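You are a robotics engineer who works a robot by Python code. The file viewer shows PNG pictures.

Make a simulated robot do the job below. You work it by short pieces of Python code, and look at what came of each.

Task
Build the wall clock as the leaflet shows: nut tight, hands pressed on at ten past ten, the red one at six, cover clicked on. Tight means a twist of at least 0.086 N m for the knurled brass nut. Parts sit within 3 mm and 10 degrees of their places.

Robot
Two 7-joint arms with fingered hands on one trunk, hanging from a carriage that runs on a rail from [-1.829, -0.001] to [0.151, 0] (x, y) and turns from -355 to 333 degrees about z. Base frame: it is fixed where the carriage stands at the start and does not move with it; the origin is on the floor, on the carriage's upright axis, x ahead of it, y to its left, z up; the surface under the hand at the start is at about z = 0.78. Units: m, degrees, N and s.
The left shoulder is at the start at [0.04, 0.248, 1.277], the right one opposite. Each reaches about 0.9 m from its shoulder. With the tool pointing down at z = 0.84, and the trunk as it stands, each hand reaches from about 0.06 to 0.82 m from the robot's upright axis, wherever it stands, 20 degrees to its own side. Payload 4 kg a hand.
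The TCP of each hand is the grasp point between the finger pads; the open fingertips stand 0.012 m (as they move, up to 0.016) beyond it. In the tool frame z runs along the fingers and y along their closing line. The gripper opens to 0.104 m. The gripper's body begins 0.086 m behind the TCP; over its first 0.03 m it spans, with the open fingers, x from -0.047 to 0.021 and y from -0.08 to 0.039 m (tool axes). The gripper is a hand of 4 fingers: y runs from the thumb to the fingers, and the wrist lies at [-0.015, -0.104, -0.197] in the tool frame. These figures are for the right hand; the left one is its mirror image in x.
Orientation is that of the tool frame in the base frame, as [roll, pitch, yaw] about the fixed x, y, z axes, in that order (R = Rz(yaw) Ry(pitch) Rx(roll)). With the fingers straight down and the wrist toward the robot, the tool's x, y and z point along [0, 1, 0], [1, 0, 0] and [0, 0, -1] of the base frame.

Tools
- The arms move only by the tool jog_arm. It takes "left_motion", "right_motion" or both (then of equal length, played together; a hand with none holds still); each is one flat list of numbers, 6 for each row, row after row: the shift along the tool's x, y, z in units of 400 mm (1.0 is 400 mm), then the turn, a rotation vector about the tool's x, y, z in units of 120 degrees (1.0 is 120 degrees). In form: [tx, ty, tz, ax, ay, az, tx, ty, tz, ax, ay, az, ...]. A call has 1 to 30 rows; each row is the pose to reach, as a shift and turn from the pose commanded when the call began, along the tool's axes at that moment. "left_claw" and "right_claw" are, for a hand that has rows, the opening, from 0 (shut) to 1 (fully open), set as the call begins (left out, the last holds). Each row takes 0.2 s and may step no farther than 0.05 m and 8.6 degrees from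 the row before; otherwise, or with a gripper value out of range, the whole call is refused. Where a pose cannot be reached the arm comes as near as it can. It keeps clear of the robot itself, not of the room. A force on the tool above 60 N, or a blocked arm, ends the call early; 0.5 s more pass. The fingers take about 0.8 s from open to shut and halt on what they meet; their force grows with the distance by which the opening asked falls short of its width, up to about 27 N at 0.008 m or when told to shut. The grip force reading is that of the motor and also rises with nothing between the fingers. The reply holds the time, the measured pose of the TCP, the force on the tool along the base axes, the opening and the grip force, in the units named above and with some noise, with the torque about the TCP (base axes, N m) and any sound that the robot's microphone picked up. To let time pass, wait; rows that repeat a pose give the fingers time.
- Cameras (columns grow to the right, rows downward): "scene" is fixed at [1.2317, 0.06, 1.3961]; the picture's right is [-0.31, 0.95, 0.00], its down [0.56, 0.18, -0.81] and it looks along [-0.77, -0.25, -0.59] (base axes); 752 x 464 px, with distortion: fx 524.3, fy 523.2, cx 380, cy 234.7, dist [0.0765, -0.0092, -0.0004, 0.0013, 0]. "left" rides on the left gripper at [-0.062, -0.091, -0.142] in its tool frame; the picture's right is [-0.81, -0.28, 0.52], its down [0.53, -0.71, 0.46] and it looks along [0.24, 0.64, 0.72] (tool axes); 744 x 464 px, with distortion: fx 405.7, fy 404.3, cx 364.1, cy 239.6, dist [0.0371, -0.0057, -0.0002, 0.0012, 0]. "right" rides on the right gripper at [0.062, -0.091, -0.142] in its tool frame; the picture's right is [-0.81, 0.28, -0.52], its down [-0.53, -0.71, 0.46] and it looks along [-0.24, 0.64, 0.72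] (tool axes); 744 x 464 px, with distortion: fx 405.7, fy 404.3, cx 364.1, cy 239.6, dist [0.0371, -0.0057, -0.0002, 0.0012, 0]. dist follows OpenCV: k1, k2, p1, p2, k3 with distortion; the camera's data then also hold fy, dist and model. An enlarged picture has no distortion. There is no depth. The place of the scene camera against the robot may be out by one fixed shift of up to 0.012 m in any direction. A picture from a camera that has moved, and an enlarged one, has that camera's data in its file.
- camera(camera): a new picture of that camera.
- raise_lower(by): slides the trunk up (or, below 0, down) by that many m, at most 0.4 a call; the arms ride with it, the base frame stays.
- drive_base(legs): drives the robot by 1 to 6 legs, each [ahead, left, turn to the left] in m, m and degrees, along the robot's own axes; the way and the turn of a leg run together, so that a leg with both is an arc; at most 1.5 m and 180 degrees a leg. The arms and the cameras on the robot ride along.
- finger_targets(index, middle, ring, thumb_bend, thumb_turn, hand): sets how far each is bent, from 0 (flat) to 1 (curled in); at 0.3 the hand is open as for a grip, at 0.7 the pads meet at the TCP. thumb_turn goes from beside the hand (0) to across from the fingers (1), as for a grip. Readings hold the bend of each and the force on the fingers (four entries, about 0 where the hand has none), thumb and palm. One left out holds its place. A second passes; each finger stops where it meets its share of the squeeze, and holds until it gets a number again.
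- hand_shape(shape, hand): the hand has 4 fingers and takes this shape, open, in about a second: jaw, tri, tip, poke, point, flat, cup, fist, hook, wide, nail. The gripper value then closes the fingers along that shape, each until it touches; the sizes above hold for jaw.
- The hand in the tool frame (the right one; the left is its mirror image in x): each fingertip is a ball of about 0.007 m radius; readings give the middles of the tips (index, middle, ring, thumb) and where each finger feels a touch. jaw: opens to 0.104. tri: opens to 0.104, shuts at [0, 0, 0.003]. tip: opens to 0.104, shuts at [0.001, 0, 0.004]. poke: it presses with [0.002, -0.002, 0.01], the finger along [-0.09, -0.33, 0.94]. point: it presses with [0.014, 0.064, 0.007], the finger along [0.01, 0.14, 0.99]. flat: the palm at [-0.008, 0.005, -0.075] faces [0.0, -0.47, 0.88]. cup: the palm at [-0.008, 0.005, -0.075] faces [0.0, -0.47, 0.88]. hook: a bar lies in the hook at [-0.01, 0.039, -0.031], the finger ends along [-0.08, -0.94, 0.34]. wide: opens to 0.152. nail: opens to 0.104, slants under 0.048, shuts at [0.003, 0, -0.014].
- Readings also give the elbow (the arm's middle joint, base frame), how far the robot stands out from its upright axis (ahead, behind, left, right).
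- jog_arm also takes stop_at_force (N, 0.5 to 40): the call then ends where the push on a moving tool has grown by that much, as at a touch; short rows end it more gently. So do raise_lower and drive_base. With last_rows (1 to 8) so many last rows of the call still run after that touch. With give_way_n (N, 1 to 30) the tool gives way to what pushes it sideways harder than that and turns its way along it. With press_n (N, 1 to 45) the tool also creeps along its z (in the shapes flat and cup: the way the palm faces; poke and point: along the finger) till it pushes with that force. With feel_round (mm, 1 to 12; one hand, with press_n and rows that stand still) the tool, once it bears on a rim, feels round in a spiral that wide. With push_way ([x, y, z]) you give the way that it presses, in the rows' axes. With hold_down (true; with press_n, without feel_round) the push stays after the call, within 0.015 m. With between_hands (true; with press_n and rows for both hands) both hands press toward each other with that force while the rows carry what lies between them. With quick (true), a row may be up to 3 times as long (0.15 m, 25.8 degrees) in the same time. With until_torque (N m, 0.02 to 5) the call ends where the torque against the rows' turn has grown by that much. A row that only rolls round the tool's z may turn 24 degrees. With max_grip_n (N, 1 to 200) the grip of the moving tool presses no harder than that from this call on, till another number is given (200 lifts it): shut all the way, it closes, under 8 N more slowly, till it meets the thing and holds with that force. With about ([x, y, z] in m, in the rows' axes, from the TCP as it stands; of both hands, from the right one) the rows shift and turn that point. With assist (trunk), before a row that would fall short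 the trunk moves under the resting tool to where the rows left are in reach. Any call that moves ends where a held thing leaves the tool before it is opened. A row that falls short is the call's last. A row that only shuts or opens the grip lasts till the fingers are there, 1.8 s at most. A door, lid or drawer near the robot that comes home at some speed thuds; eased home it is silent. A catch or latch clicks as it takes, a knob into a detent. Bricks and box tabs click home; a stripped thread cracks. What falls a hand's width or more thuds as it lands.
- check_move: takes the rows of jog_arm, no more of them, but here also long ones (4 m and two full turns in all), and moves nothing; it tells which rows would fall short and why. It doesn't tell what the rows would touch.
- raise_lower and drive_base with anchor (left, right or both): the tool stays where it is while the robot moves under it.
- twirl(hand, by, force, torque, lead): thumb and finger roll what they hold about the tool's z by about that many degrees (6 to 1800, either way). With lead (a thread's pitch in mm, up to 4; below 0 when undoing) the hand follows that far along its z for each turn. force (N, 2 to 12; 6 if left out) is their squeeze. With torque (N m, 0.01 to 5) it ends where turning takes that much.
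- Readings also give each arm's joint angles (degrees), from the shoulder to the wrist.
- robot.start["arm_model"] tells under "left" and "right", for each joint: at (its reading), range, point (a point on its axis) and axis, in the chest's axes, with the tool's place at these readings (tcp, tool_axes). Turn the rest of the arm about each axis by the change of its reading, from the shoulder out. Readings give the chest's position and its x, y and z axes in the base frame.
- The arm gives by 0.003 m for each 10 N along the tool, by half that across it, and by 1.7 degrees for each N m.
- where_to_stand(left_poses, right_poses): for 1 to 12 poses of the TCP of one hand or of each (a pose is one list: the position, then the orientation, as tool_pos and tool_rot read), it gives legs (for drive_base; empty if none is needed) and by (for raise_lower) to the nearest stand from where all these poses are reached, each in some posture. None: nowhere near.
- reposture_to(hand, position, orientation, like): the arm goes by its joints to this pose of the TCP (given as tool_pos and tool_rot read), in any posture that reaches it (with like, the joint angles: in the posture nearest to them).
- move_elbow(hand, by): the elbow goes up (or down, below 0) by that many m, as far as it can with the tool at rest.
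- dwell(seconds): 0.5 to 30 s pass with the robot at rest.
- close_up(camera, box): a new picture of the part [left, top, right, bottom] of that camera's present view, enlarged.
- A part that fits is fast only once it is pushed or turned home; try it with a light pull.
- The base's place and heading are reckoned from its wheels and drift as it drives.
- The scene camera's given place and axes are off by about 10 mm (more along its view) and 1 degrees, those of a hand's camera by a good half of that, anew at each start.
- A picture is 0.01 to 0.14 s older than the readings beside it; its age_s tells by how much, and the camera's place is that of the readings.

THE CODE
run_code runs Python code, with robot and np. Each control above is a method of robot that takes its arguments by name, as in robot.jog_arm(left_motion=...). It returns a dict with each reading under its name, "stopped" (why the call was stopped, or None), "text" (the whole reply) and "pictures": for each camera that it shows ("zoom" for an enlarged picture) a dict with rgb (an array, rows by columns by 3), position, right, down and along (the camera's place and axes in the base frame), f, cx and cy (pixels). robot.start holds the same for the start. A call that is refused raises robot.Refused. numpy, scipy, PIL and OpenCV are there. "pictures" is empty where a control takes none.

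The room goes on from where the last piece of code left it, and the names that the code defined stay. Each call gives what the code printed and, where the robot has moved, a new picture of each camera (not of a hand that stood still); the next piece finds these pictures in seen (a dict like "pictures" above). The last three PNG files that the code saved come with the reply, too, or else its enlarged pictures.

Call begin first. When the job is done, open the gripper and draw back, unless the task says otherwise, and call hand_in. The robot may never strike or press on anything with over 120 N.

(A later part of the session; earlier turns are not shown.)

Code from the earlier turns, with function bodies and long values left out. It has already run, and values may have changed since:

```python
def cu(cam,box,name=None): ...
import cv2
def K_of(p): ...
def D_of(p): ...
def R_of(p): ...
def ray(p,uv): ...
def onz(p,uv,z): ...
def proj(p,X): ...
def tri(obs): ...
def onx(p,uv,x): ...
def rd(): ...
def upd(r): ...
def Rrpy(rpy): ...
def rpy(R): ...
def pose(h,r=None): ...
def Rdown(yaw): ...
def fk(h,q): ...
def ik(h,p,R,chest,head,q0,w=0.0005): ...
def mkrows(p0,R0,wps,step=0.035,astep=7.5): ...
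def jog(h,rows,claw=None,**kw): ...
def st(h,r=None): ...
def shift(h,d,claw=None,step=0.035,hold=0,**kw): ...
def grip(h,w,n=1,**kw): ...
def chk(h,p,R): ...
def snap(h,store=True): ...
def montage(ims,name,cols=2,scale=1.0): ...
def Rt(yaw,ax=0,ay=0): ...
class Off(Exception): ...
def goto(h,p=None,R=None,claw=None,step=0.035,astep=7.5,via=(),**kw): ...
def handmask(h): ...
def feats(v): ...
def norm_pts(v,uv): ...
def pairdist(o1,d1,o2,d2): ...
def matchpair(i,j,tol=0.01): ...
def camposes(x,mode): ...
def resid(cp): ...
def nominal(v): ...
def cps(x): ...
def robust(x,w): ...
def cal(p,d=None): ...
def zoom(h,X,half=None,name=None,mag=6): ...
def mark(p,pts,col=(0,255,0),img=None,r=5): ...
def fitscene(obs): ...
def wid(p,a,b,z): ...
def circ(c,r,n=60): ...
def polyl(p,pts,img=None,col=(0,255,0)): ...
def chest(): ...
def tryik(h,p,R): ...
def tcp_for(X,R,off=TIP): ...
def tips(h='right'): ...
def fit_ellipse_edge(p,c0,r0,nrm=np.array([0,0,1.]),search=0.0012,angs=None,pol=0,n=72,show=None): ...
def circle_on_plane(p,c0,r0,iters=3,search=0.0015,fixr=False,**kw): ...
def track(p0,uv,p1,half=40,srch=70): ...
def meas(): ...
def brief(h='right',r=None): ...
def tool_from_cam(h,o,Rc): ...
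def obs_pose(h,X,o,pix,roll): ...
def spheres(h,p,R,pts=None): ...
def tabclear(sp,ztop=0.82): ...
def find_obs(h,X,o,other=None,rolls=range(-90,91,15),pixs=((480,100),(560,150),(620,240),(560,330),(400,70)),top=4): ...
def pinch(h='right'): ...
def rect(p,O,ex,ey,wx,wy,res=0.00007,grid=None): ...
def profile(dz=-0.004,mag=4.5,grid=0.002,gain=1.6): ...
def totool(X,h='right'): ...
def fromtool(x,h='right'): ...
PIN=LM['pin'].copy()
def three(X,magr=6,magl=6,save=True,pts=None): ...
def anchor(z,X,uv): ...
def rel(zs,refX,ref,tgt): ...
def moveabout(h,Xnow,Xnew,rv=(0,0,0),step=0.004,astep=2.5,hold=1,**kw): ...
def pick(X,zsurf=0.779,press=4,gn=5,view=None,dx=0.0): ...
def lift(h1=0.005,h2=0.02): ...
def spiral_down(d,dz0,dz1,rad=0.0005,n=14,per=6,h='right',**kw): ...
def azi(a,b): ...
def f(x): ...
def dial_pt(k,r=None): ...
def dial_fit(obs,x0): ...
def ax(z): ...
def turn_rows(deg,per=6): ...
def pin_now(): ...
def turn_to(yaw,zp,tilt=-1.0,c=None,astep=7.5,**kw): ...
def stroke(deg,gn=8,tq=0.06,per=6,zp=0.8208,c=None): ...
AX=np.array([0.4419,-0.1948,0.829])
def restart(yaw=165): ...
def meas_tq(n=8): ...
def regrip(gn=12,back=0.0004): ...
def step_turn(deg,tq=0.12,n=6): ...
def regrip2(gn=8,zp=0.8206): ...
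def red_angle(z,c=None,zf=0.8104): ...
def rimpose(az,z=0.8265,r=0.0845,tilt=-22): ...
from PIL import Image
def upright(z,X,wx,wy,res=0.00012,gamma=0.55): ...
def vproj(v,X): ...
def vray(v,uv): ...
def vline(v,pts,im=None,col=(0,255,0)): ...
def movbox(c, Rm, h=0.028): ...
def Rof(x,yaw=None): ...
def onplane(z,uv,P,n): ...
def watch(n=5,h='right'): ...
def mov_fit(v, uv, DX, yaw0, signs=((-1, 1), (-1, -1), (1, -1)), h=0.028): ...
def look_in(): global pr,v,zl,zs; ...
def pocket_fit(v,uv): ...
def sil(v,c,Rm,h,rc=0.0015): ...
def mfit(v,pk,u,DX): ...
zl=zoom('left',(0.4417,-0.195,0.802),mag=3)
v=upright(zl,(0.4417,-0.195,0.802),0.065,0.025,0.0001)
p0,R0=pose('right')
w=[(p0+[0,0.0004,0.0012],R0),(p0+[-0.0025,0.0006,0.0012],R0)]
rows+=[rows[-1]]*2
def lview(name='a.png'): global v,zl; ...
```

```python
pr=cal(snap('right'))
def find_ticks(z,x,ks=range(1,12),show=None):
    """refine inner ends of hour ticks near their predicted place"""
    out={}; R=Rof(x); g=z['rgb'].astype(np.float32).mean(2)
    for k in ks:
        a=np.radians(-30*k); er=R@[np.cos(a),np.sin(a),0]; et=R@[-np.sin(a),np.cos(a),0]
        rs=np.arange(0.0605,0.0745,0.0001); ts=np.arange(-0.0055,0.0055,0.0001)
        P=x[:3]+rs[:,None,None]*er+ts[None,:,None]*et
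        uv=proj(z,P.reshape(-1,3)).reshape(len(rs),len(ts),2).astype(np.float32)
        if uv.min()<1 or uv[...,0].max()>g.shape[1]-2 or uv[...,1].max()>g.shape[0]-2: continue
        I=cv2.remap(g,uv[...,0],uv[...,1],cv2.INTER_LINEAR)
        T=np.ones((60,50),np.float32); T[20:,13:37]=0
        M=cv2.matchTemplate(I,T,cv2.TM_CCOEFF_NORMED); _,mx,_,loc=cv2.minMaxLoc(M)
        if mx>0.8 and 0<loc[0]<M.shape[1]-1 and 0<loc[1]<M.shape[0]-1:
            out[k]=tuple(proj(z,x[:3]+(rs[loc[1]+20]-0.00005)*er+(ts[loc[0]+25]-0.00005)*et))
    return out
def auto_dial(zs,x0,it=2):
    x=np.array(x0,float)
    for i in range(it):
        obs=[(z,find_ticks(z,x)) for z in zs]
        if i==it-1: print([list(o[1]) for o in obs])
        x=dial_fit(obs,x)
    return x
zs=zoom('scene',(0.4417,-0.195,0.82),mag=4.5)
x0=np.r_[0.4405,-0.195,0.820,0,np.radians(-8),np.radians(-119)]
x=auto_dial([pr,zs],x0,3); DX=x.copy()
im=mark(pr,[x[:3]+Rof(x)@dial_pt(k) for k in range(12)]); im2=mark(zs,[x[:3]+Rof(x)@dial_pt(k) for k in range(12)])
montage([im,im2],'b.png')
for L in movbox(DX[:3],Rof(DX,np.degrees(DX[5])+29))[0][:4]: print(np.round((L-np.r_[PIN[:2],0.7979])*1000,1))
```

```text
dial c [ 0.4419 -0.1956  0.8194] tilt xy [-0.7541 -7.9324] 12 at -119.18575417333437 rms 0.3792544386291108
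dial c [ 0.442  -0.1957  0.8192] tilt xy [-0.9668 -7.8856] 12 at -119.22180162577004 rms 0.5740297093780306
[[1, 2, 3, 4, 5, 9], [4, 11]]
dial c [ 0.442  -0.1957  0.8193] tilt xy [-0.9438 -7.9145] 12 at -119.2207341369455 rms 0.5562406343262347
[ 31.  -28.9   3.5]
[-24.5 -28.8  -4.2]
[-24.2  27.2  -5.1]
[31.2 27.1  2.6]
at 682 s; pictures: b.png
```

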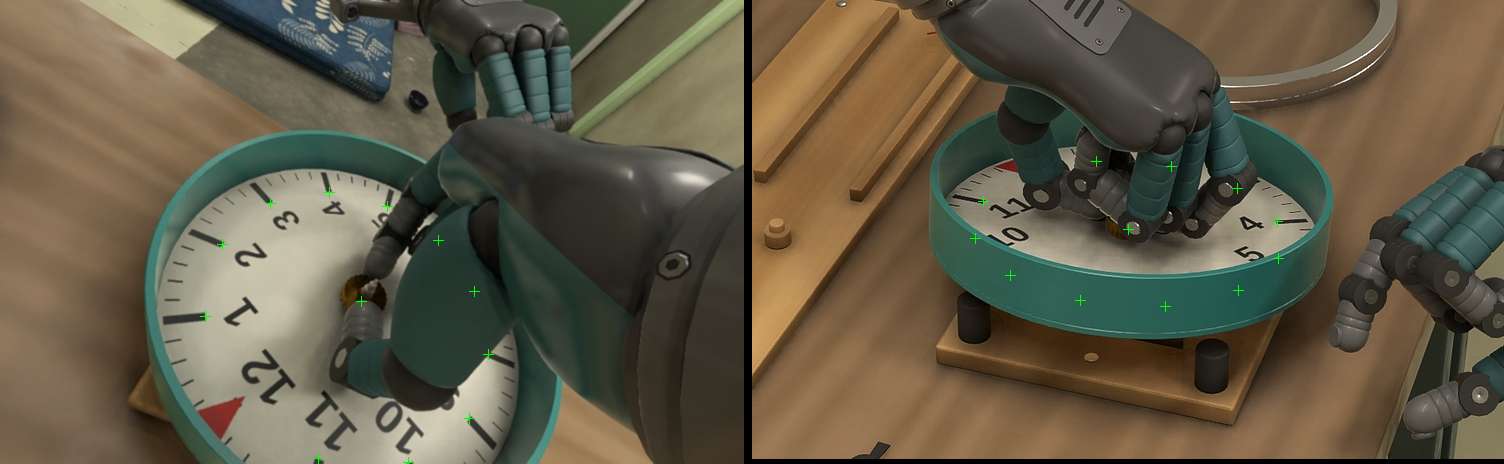

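```python
p0,R0=pose('right')
w=[(p0+[0,0.0003,0.0025],R0),(p0+[-0.0028,0.001,0.0025],R0)]
rows=mkrows(p0,R0,w,step=0.0007); rows+=[rows[-1]]*2
r=jog('right',rows); brief()
def state(x0,dm=29):
    global pr,zs,DX
    pr=cal(snap('right')); zs=zoom('scene',(0.4417,-0.195,0.82),mag=4.5)
    DX=auto_dial([pr,zs],x0,3)
    for L in movbox(DX[:3],Rof(DX,np.degrees(DX[5])+dm))[0][:4]: print(np.round((L-np.r_[PIN[:2],0.7979])*1000,1))
    montage([mark(z,[DX[:3]+Rof(DX)@dial_pt(k) for k in range(12)]) for z in (pr,zs)],'b.png')
state(DX+[-0.0025,0.001,0.002,0,0,0]); lview()
```

```text
t 683.9 tool_pos:[0.4395, -0.1938, 0.8186] | tool_rot:[178.9, -3.3, 178.1] | contact_force:[0.6, -0.1, -1.6] | mean force:[0.59, -0.74, -1.34] | grip_width:0.0133 | finger_force:10.2 | finger forces:[9.4, 0.0, 0.0, 0.0, 9.8, 0.0] | touch:[[0.0007, 0.0087, -0.007], None, None, [0.0032, -0.011, -0.0069]] | tips [0.0049, 0.0133, -0.0135] [0.0027, -0.0162, -0.0135]
dial c [ 0.4391 -0.1958  0.8206] tilt xy [-0.2611 -8.2853] 12 at -117.92861585965532 rms 1.024000026732649e-07
dial c [ 0.4383 -0.1947  0.8207] tilt xy [ 0.2706 -8.9115] 12 at -117.14400505435663 rms 0.9656654319020345
[[1, 2, 3, 4, 5, 9], [4, 11]]
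dial c [ 0.4385 -0.1945  0.8202] tilt xy [ 0.6763 -8.7428] 12 at -117.03356778896995 rms 1.0035943129718985
[ 28.8 -26.1   4.3]
[-26.5 -28.   -4.2]
[-28.5  28.   -3.9]
[26.9 29.9  4.7]
at 684 s; pictures: scene, right, b.png, a.png
```

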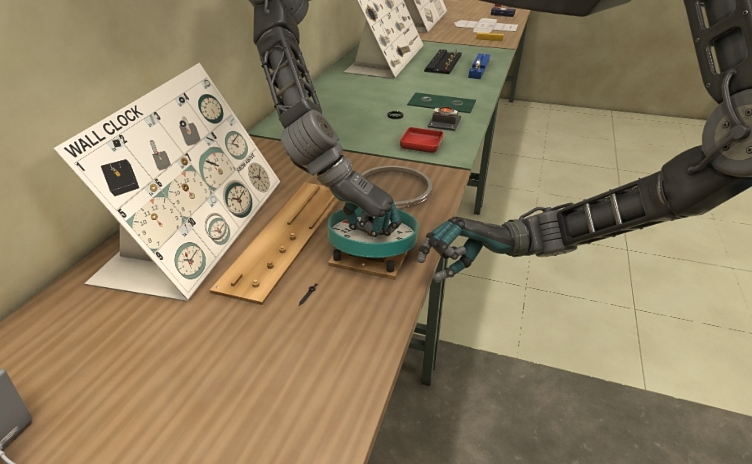

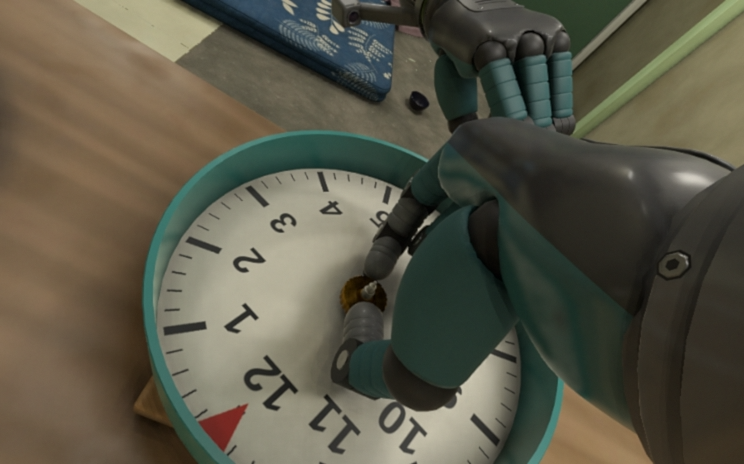

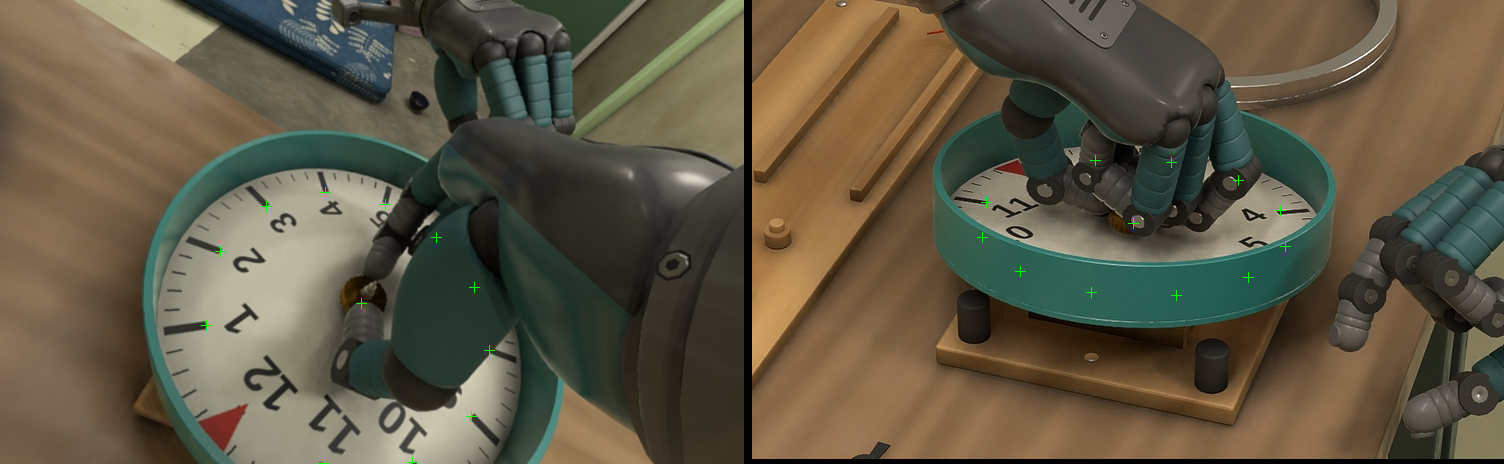

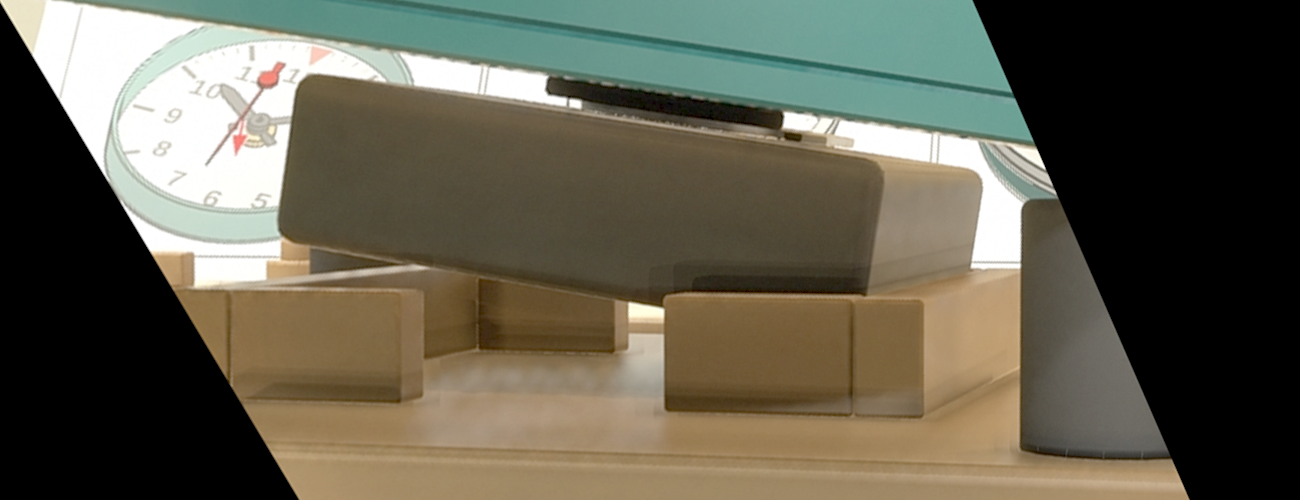

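```python
E=np.r_[PIN[0]-0.0275,PIN[1],0.7939]
r=moveabout('right',E,E+[0.0,-0.0009,0.0],rv=(-0.3,4.0,-1.8),step=0.001,astep=0.6,hold=2); brief()
state(DX+[0.0018,-0.0003,-0.0018,0,np.radians(4),np.radians(-1.8)]); lview()
```

```text
t 686.0 tool_pos:[0.44, -0.1939, 0.8167] | tool_rot:[179.6, -7.0, 176.0] | contact_force:[-0.3, 1.6, -1.9] | mean force:[0.43, 1.37, -0.77] | grip_width:0.0135 | finger_force:9.9 | finger forces:[10.5, 0.1, 0.1, 0.0, 9.0, 0.0] | touch:[[0.0022, 0.009, -0.0069], None, None, [0.0026, -0.0115, -0.0074]] | tips [0.0049, 0.0133, -0.0135] [0.0027, -0.0162, -0.0135]
dial c [ 0.4391 -0.1944  0.8186] tilt xy [ 2.9308 -5.291 ] 12 at -117.09470236195527 rms 0.030611219213318795
dial c [ 0.4395 -0.1952  0.8194] tilt xy [ 2.6837 -3.9334] 12 at -116.6409092546567 rms 0.7432908154065196
[[1, 2, 3, 4, 5, 9], [11]]
dial c [ 0.4394 -0.1952  0.8194] tilt xy [ 2.7409 -3.9935] 12 at -116.67837355066612 rms 0.7408333614412222
[ 28.3 -25.8  -0.1]
[-27.5 -28.   -4.1]
[-29.8  27.9  -1.6]
[26.  30.1  2.4]
at 686 s; pictures: scene, right, b.png, a.png
```

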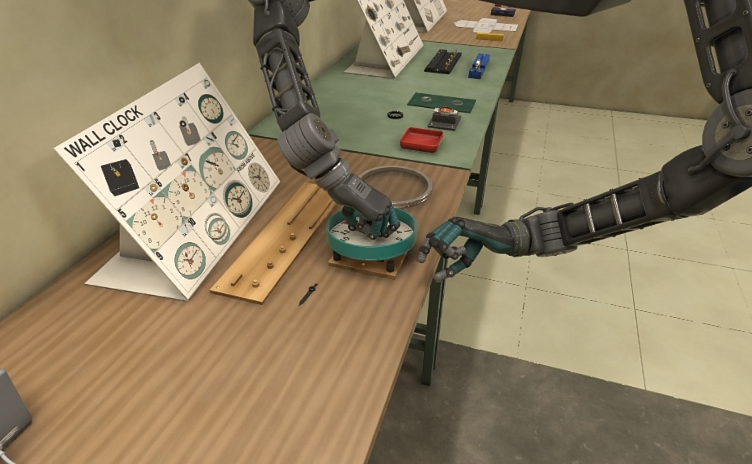

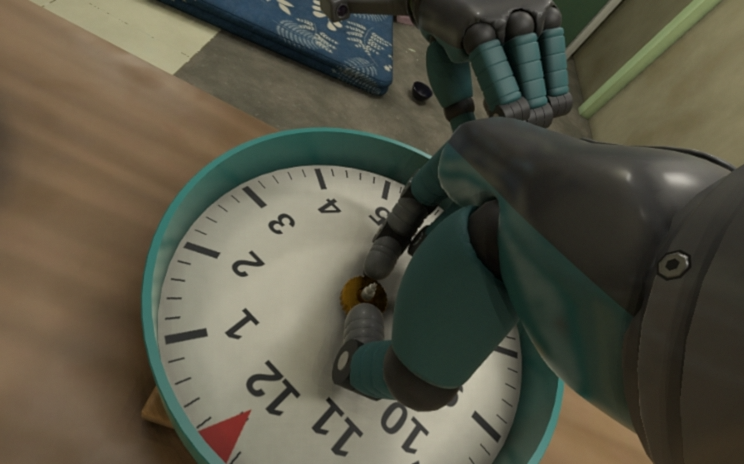

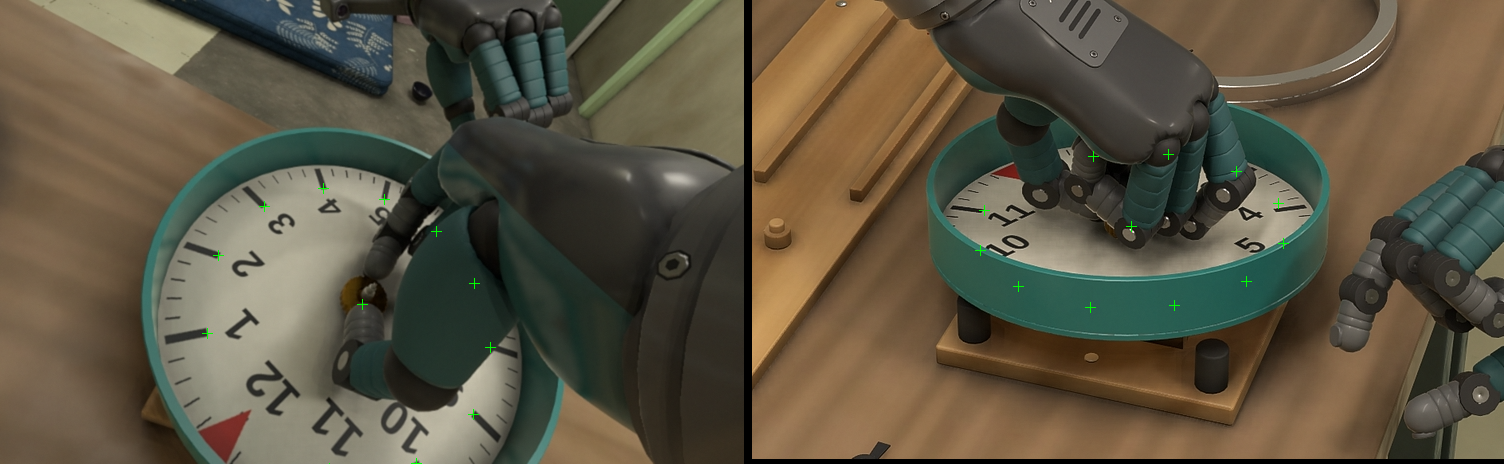

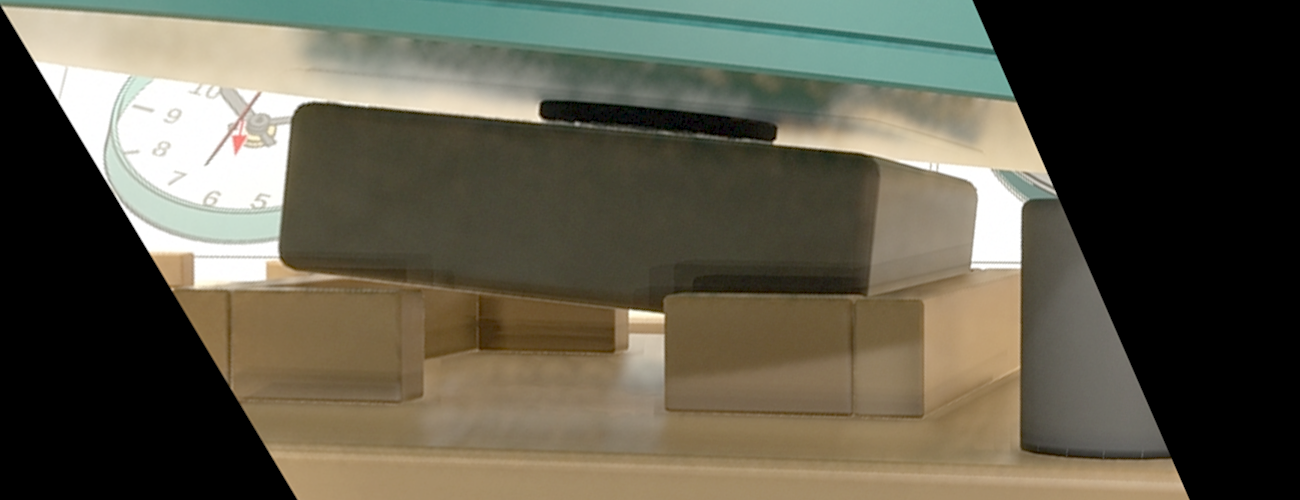

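```python
E=np.r_[PIN[0]-0.0275,PIN[1],0.7945]
r=moveabout('right',E,E+[0.0,-0.0002,-0.0015],rv=(-1.5,3.8,0.8),step=0.0008,astep=0.5,hold=2); brief()
state(DX+[0.0018,0.0006,-0.0033,np.radians(-1.5),np.radians(3.8),0],26.7); lview()
```

```text
t 688.5 tool_pos:[0.4422, -0.1945, 0.8139] | tool_rot:[-179.0, -10.6, 176.7] | contact_force:[0.5, -0.5, -1.7] | mean force:[0.63, 0.47, -1.9] | grip_width:0.0135 | finger_force:10.2 | finger forces:[8.7, 0.0, 0.1, 0.0, 8.5, 0.0] | touch:[[0.0016, 0.0086, -0.007], None, None, [0.0028, -0.0123, -0.0072]] | tips [0.0049, 0.0133, -0.0135] [0.0032, -0.017, -0.0137]
dial c [ 0.441  -0.1954  0.8161] tilt xy [ 1.6553 -2.2771] 12 at -118.58484339461192 rms 0.07733657092299293
dial c [ 0.4412 -0.1954  0.8159] tilt xy [ 1.2495 -2.6722] 12 at -118.6996002922593 rms 0.8692297705643641
[[1, 2, 3, 4, 5, 9], [4, 11]]
dial c [ 0.4412 -0.1953  0.8159] tilt xy [ 1.2704 -2.6895] 12 at -118.6998392385708 rms 0.8464980324861008
[ 27.5 -28.6  -3.8]
[-28.4 -26.6  -6.3]
[-26.5  29.3  -5. ]
[29.4 27.3 -2.4]
at 689 s; pictures: scene, right, b.png, a.png
```

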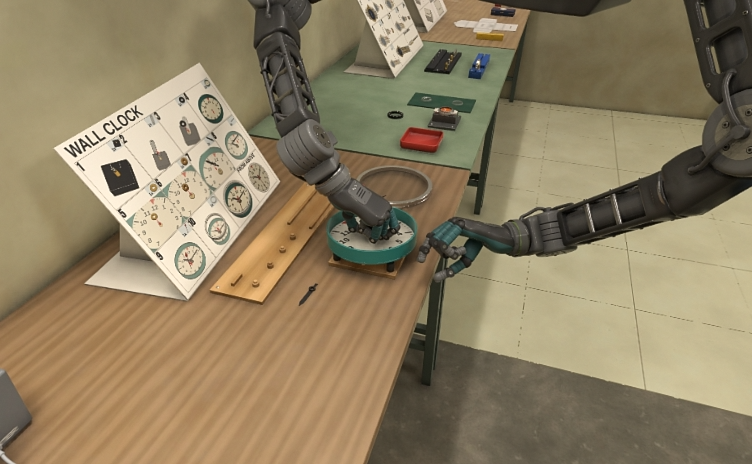

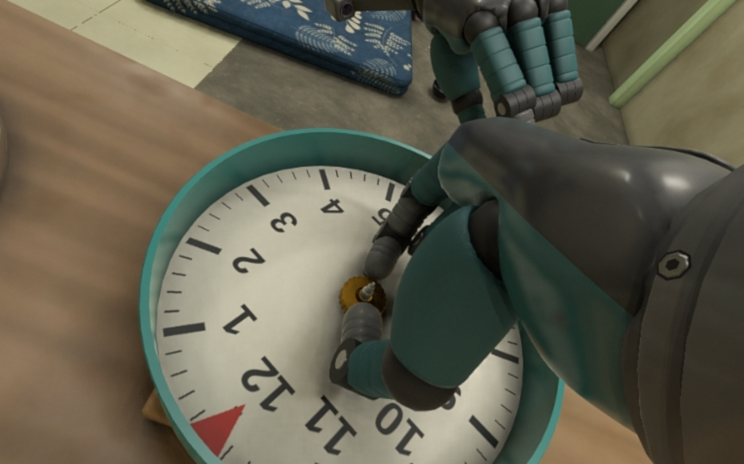

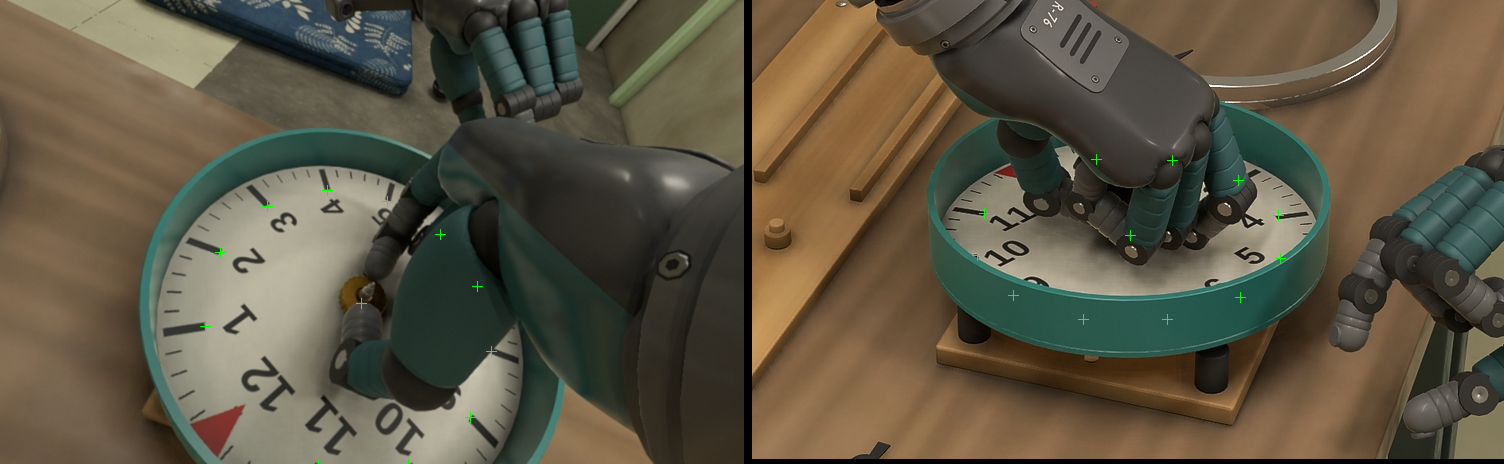

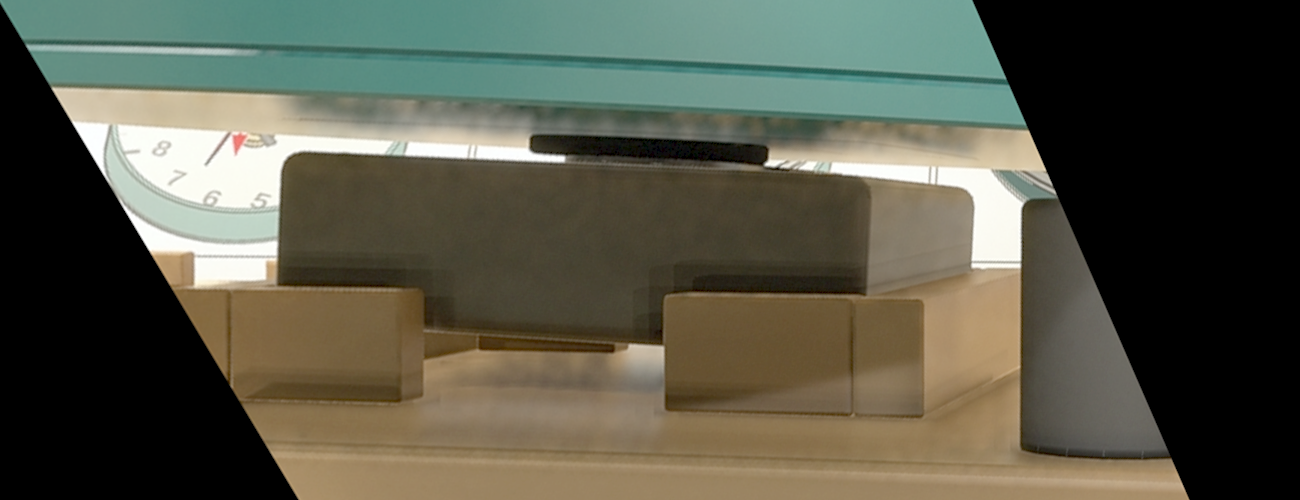

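```python
C=DX[:3].copy()
r=moveabout('right',C,C+[0.0005,0,-0.0058],rv=(-0.5,0.0,0),step=0.0007,hold=2); brief()
state(np.r_[PIN[:2],0.8104,0,0,DX[5]],28); lview()
```

```text
t 690.8 tool_pos:[0.4415, -0.1945, 0.8095] | tool_rot:[-178.2, -11.0, 176.6] | contact_force:[0.5, 1.5, 2.0] | mean force:[-0.17, 2.18, 2.05] | grip_width:0.0136 | finger_force:9.7 | finger forces:[10.1, 0.0, 0.0, 0.1, 8.4, 0.0] | touch:[[0.0016, 0.0095, -0.006], None, None, [0.0032, -0.0116, -0.0067]] | tips [0.0049, 0.0133, -0.0135] [0.003, -0.0161, -0.0152]
dial c [ 0.4406 -0.1951  0.8108] tilt xy [-0.371   0.6269] 12 at -119.7338796918522 rms 1.6108234749548276
dial c [ 0.4404 -0.1951  0.8108] tilt xy [-0.2072  0.412 ] 12 at -119.95243959278633 rms 1.6097060366420306
[[1, 2, 3, 4, 5, 9], [4, 10, 11]]
dial c [ 0.4404 -0.1951  0.8108] tilt xy [-0.2682  0.4946] 12 at -119.90503894828043 rms 1.6190449536408928
[ 25.5 -28.9  -9.6]
[-30.5 -27.   -9.2]
[-28.6  28.9  -9.4]
[27.4 27.1 -9.9]
at 691 s; pictures: scene, right, b.png, a.png
```

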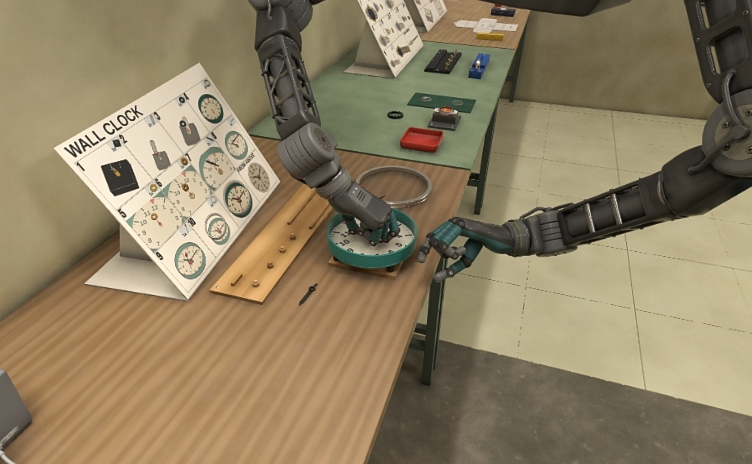

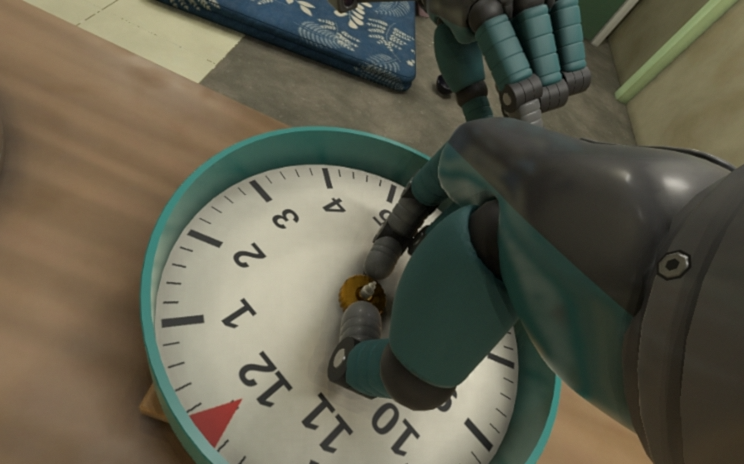

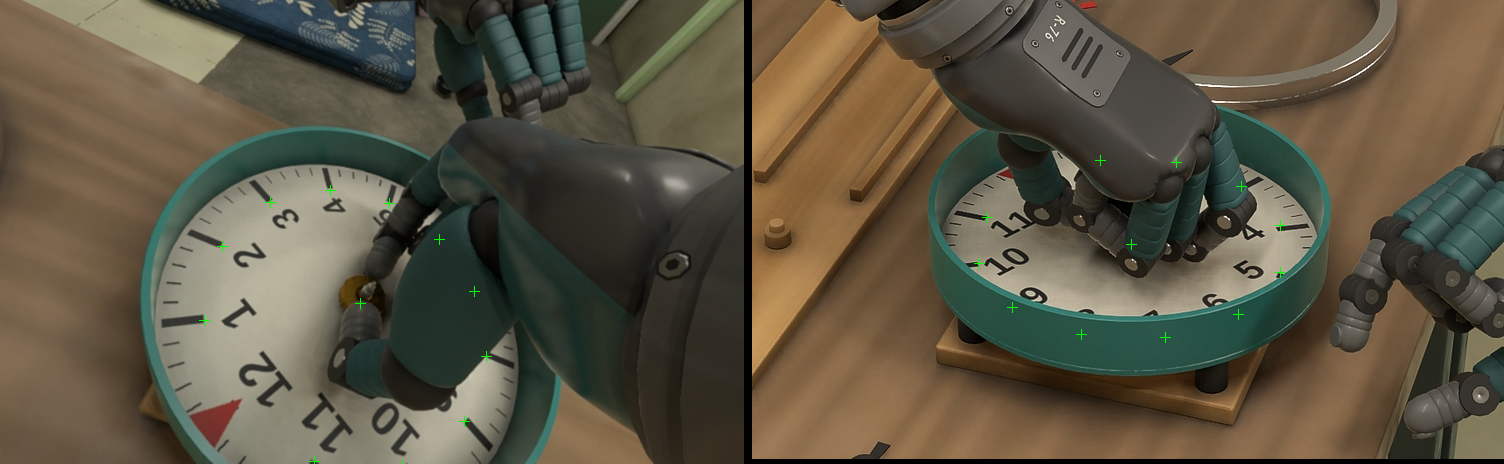

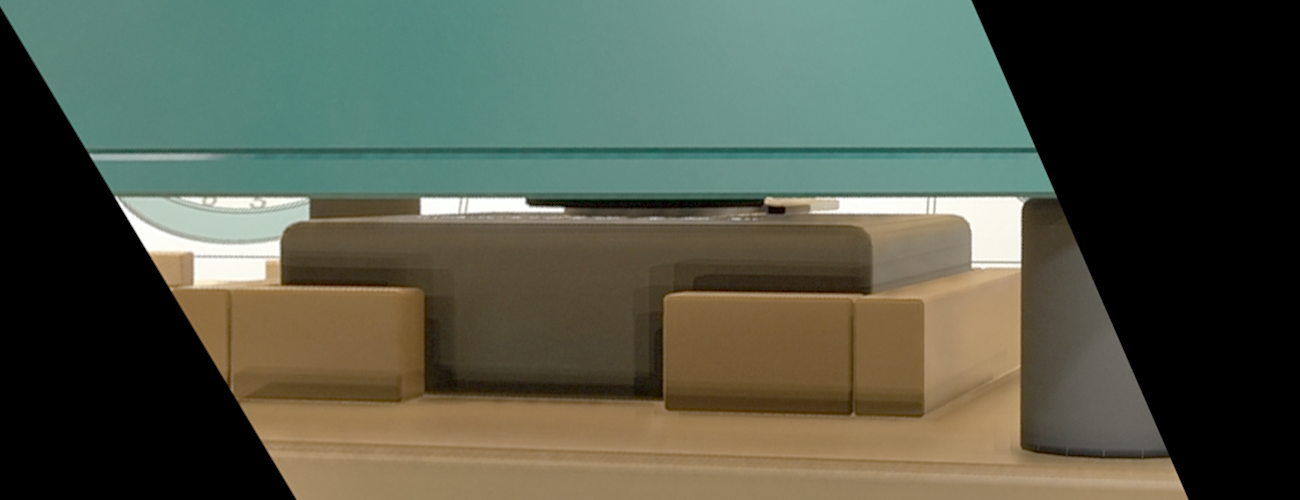

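```python
r=grip('right',0.028,3); brief()
r=shift('right',(0.002,0,0.012),step=0.004)
r=turn_to(200,0.836,tilt=-1.0); brief()
state(np.r_[PIN[:2],0.8104,0,0,np.radians(-119.5)],29); 
zz=zoom('right',PIN-[0,0,0.01],mag=5); Image.fromarray(mark(zz,[PIN])).save('c.png')
```

```text
t 692.6 tool_pos:[0.4415, -0.1946, 0.8097] | tool_rot:[-178.1, -11.0, 176.5] | contact_force:[-0.3, 0.0, -0.1] | mean force:[0.3, 0.27, -0.19] | grip_width:0.0277 | finger_force:0.0 | finger forces:[0.0, 0.0, 0.0, 0.1, 0.0, 0.0] | tips [0.0012, 0.0206, -0.0133] [0.0015, -0.0219, -0.0152]
t 695.6 tool_pos:[0.4462, -0.1936, 0.8233] | tool_rot:[178.9, 0.5, -160.0] | contact_force:[-0.3, -0.7, 0.8] | grip_width:0.0277 | finger_force:0.1 | finger forces:[0.0, 0.0, 0.1, 0.0, 0.0, 0.0] | tips [0.0012, 0.0206, -0.0133] [0.0015, -0.0219, -0.0152]
dial c [ 0.4417 -0.1951  0.8109] tilt xy [-0.9727  1.5886] 12 at -120.37858141354494 rms 1.149961103435808
dial c [ 0.4416 -0.195   0.8109] tilt xy [-0.9762  1.5352] 12 at -120.3088746028277 rms 1.1552598334538113
[[1, 2, 3, 4, 11], [4, 10, 11]]
dial c [ 0.4417 -0.1951  0.8109] tilt xy [-0.9644  1.5487] 12 at -120.35036214080895 rms 1.1837580920177229
[ 26.7 -28.9  -9.7]
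[-29.3 -27.6  -8.2]
[-28.   28.4  -9.1]
[ 28.   27.1 -10.6]
at 696 s; pictures: scene, right, b.png, c.png
```

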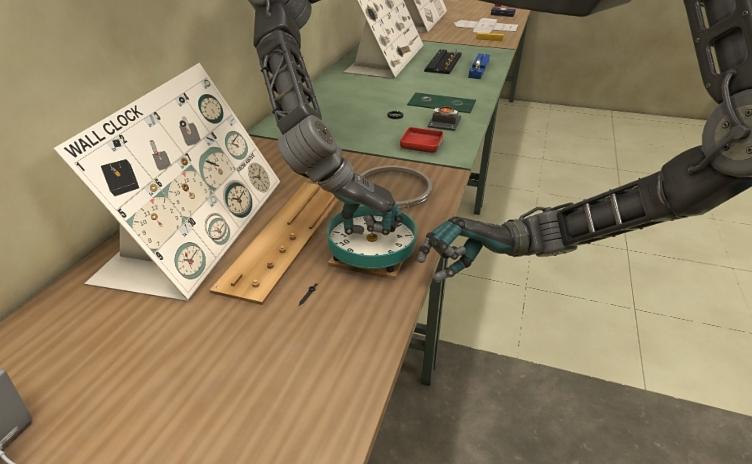

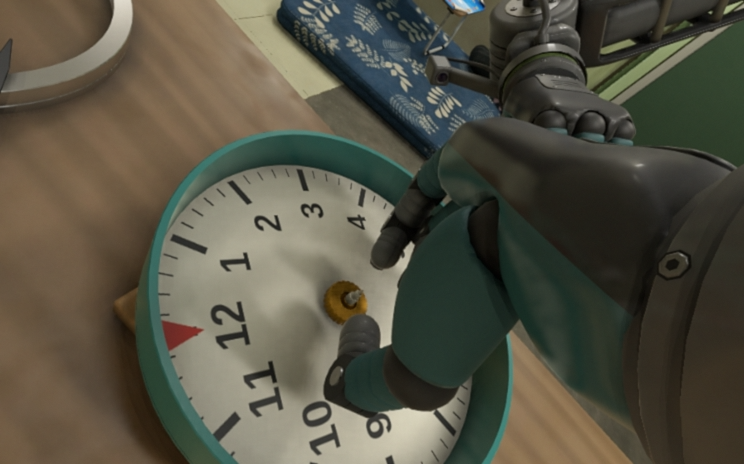

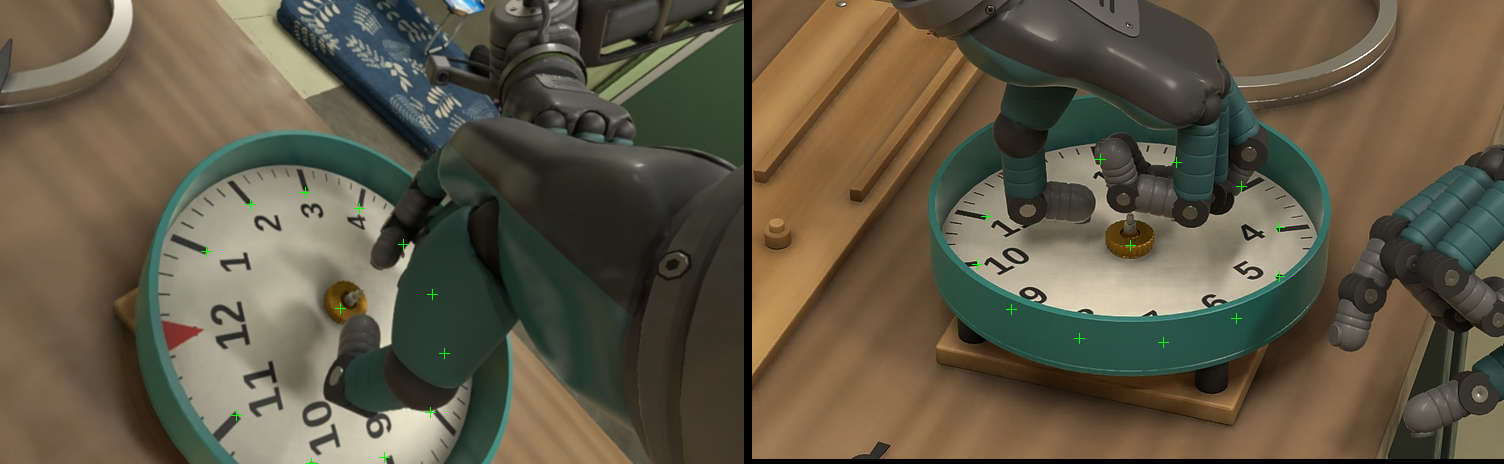

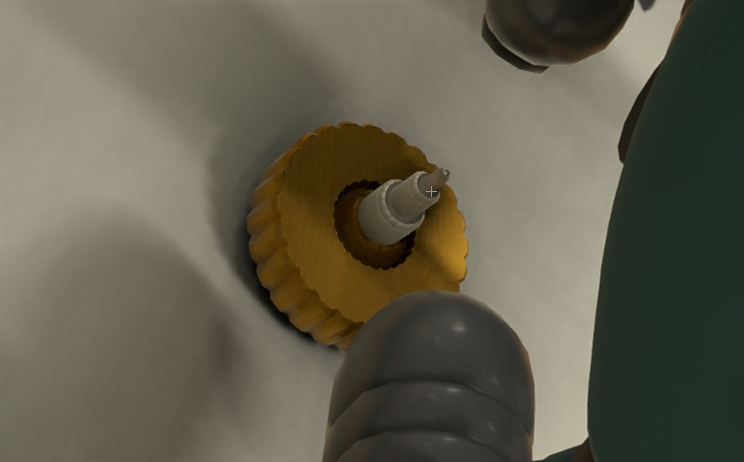

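```python
def dial_angle():
    z=zoom('scene',(0.4417,-0.195,0.815),mag=4.5); best=None
    a0=red_angle(z)[0] if red_angle(z)[1]>30 else DANG[0]
    out=[]
    g=z['rgb'].astype(np.float32).mean(2)
    a=np.radians(np.arange(-180,180,0.1)); rs=np.arange(0.067,0.074,0.001)
    uv=proj(z,np.concatenate([np.c_[PIN[0]+r_*np.cos(a),PIN[1]+r_*np.sin(a),0.8104+0*a] for r_ in rs])).astype(np.float32).reshape(len(rs),-1,2)
    I=cv2.remap(g,uv[...,0],uv[...,1],cv2.INTER_LINEAR).mean(0)
    from scipy.ndimage import uniform_filter1d as uf
    c=uf(I,18,mode='wrap'); l=np.roll(uf(I,12,mode='wrap'),25); r_=np.roll(uf(I,12,mode='wrap'),-25)
    sc=np.clip(np.minimum(l,r_)-c,0,None); sc[np.minimum(l,r_)<90]=0
    f=sc.reshape(12,300).sum(0); k=np.argmax(f); ph=-180+k*0.1
    ang=ph+30*np.round((a0-ph)/30); DANG[0]=ang
    return round(ang,1),round(a0,1),round(float(f[k]))
DANG=[-120]
print(dial_angle())
AX=np.r_[0.4420,-0.1947,AX[2]] if len(AX)>2 else np.r_[0.4420,-0.1947]
restart(160); regrip2(gn=8)
print(dial_angle())
z0=zoom('right',PIN-[0,0,0.013],mag=5)
tz,r=step_turn(-20,tq=0.15,n=4); print(dial_angle())
z1=zoom('right',PIN-[0,0,0.013],mag=5)
montage([z0['rgb'],z1['rgb']],'a.png')
```

```text
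(np.float64(-121.2), -120, 277)
pinch [ 0.4417 -0.1943  0.8206]
t 700.9 tool_pos:[0.4451, -0.1961, 0.8074] | tool_rot:[179.1, -0.2, 160.2] | contact_force:[-0.1, -1.1, 2.3] | mean force:[0.38, -0.07, 0.43] | grip_width:0.0143 | finger_force:7.1 | finger forces:[6.6, 0.0, 0.1, 0.0, 7.4, 0.0] | touch:[[0.0062, 0.0093, -0.0093], None, None, [0.0042, -0.011, -0.011]] | tips [0.0037, 0.0139, -0.0127] [0.0024, -0.0157, -0.0144]
(np.float64(-120.9), np.float64(-120.1), 369)
yaw 180.0 tz -0.034 (first -0.03) F [1.2 0.1 2.8] w 0.0135 gf 8.3 [9.1, 0.0, 0.1, 0.1, 9.2, 0.0] [0.0037, 0.0139, -0.0127] [0.0021, -0.0156, -0.015] [[0.0048, 0.01, -0.0092], None, None, [0.0044, -0.0107, -0.0092]]
(np.float64(-117.0), np.float64(-115.1), 252)
at 705 s; pictures: scene, right, a.png
```

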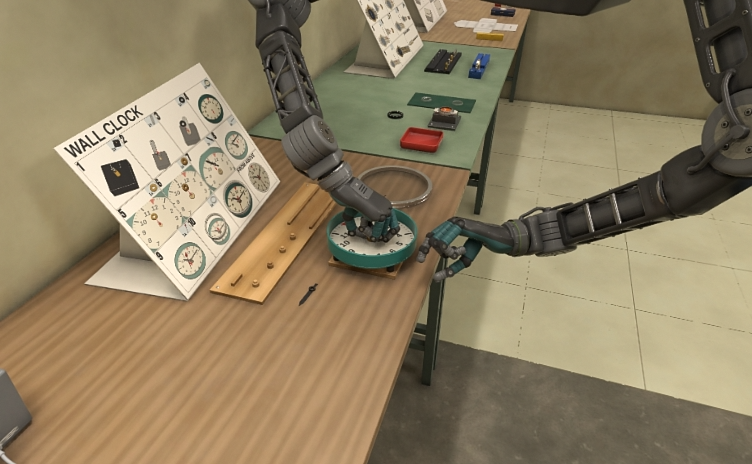

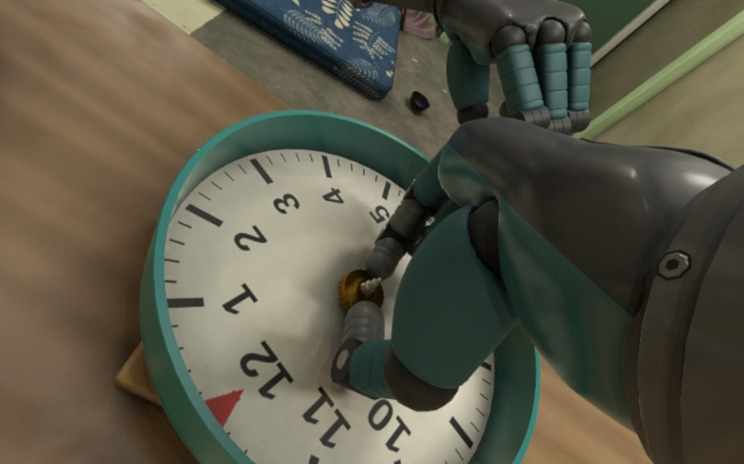

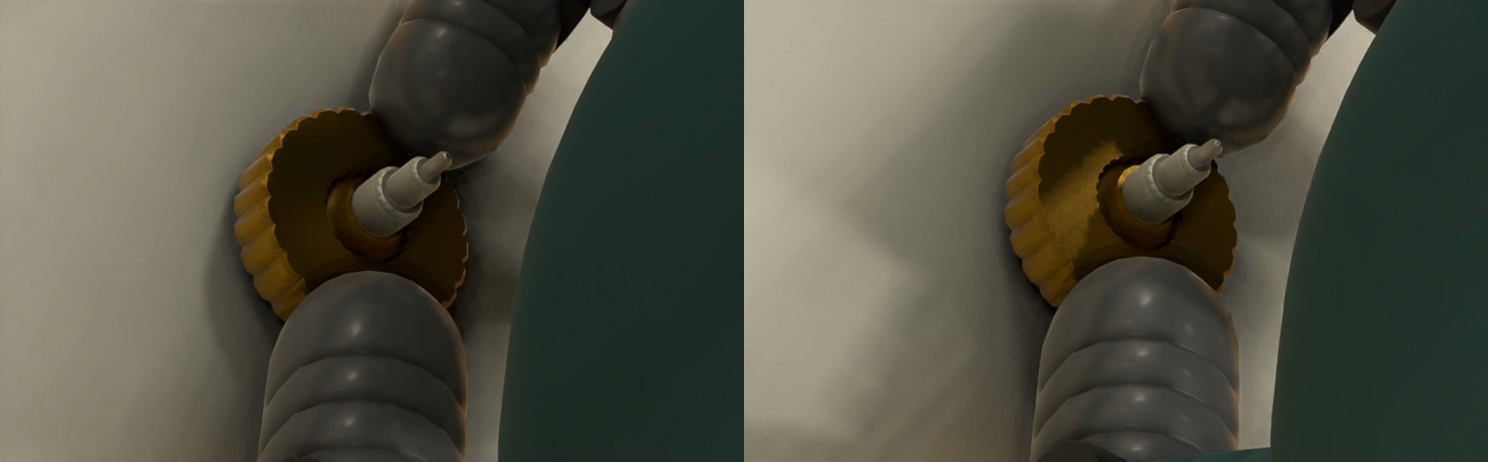

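```python
grip('right',0.028,3)
shift('right',(0,0,0.028),step=0.01)
Rg=Rt(130,0,0)
goto('right',np.r_[AX[:2],0.836],Rg,claw=0.08/0.104,step=0.02); brief()
print(tips()); print(dial_angle())
zs=zoom('scene',(0.4417,-0.195,0.82),mag=4.5,name='a.png')
```

```text
t 709.4 tool_pos:[0.4436, -0.1947, 0.836] | tool_rot:[-179.8, 0.0, 130.1] | contact_force:[-0.3, 0.7, -0.3] | grip_width:0.0807 | finger_force:0.1 | finger forces:[0.1, 0.0, 0.1, 0.0, 0.0, 0.1] | tips [-0.0002, 0.0468, 0.0039] [0.0001, -0.048, 0.0035]
[[ 0.4795 -0.1647  0.8319]
 [ 0.4472 -0.204   0.8835]
 [ 0.4556 -0.2182  0.8915]
 [ 0.4068 -0.2255  0.8327]]
(np.float64(-116.7), np.float64(-116.7), 427)
at 709 s; pictures: scene, right, a.png
```

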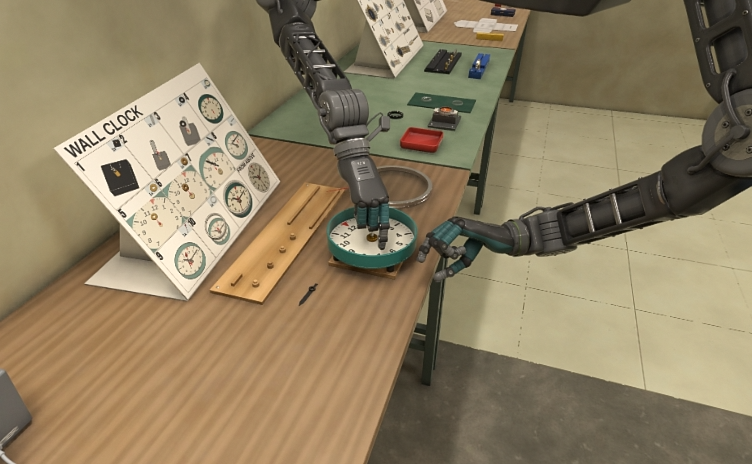

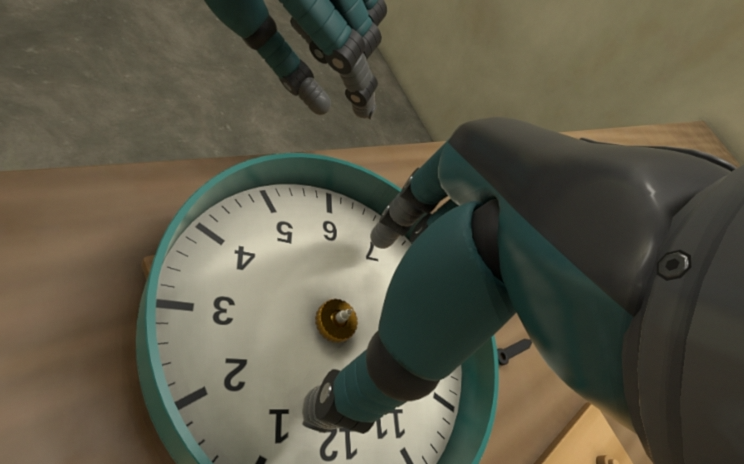

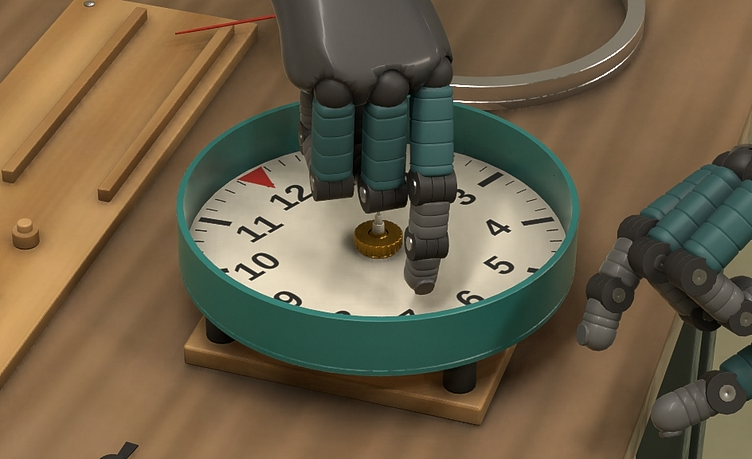

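```python
T=tips(); m=(T[0]+T[3])/2
r=shift('right',np.r_[AX[:2]-m[:2],0.8215-m[2]],step=0.003,hold=1); brief()
r=jog('right',[np.zeros(6)]*8,press_n=4); brief(); print(tips()[[0,3]])
print(dial_angle())
```

```text
t 710.4 tool_pos:[0.4416, -0.1927, 0.8239] | tool_rot:[-179.8, -0.1, 130.2] | contact_force:[-0.4, 0.2, 0.3] | grip_width:0.0807 | finger_force:0.0 | finger forces:[0.1, 0.0, 0.1, 0.0, 0.0, 0.0] | tips [-0.0002, 0.0468, 0.0039] [0.0001, -0.048, 0.0035]
t 712.2 tool_pos:[0.4411, -0.1938, 0.8215] | tool_rot:[-179.8, -0.1, 130.2] | contact_force:[-1.2, 0.3, 4.2] | mean force:[-0.13, -0.03, 3.98] | grip_width:0.0806 | finger_force:0.0 | finger forces:[0.2, 0.1, 0.0, 0.1, 0.0, 0.0] | tips [-0.0002, 0.0468, 0.0039] [0.0001, -0.048, 0.0035]
[[ 0.477  -0.1637  0.8174]
 [ 0.4044 -0.2247  0.8182]]
(np.float64(-117.2), np.float64(-116.5), 384)
at 713 s; pictures: scene, right, 1035_zoom.png
```

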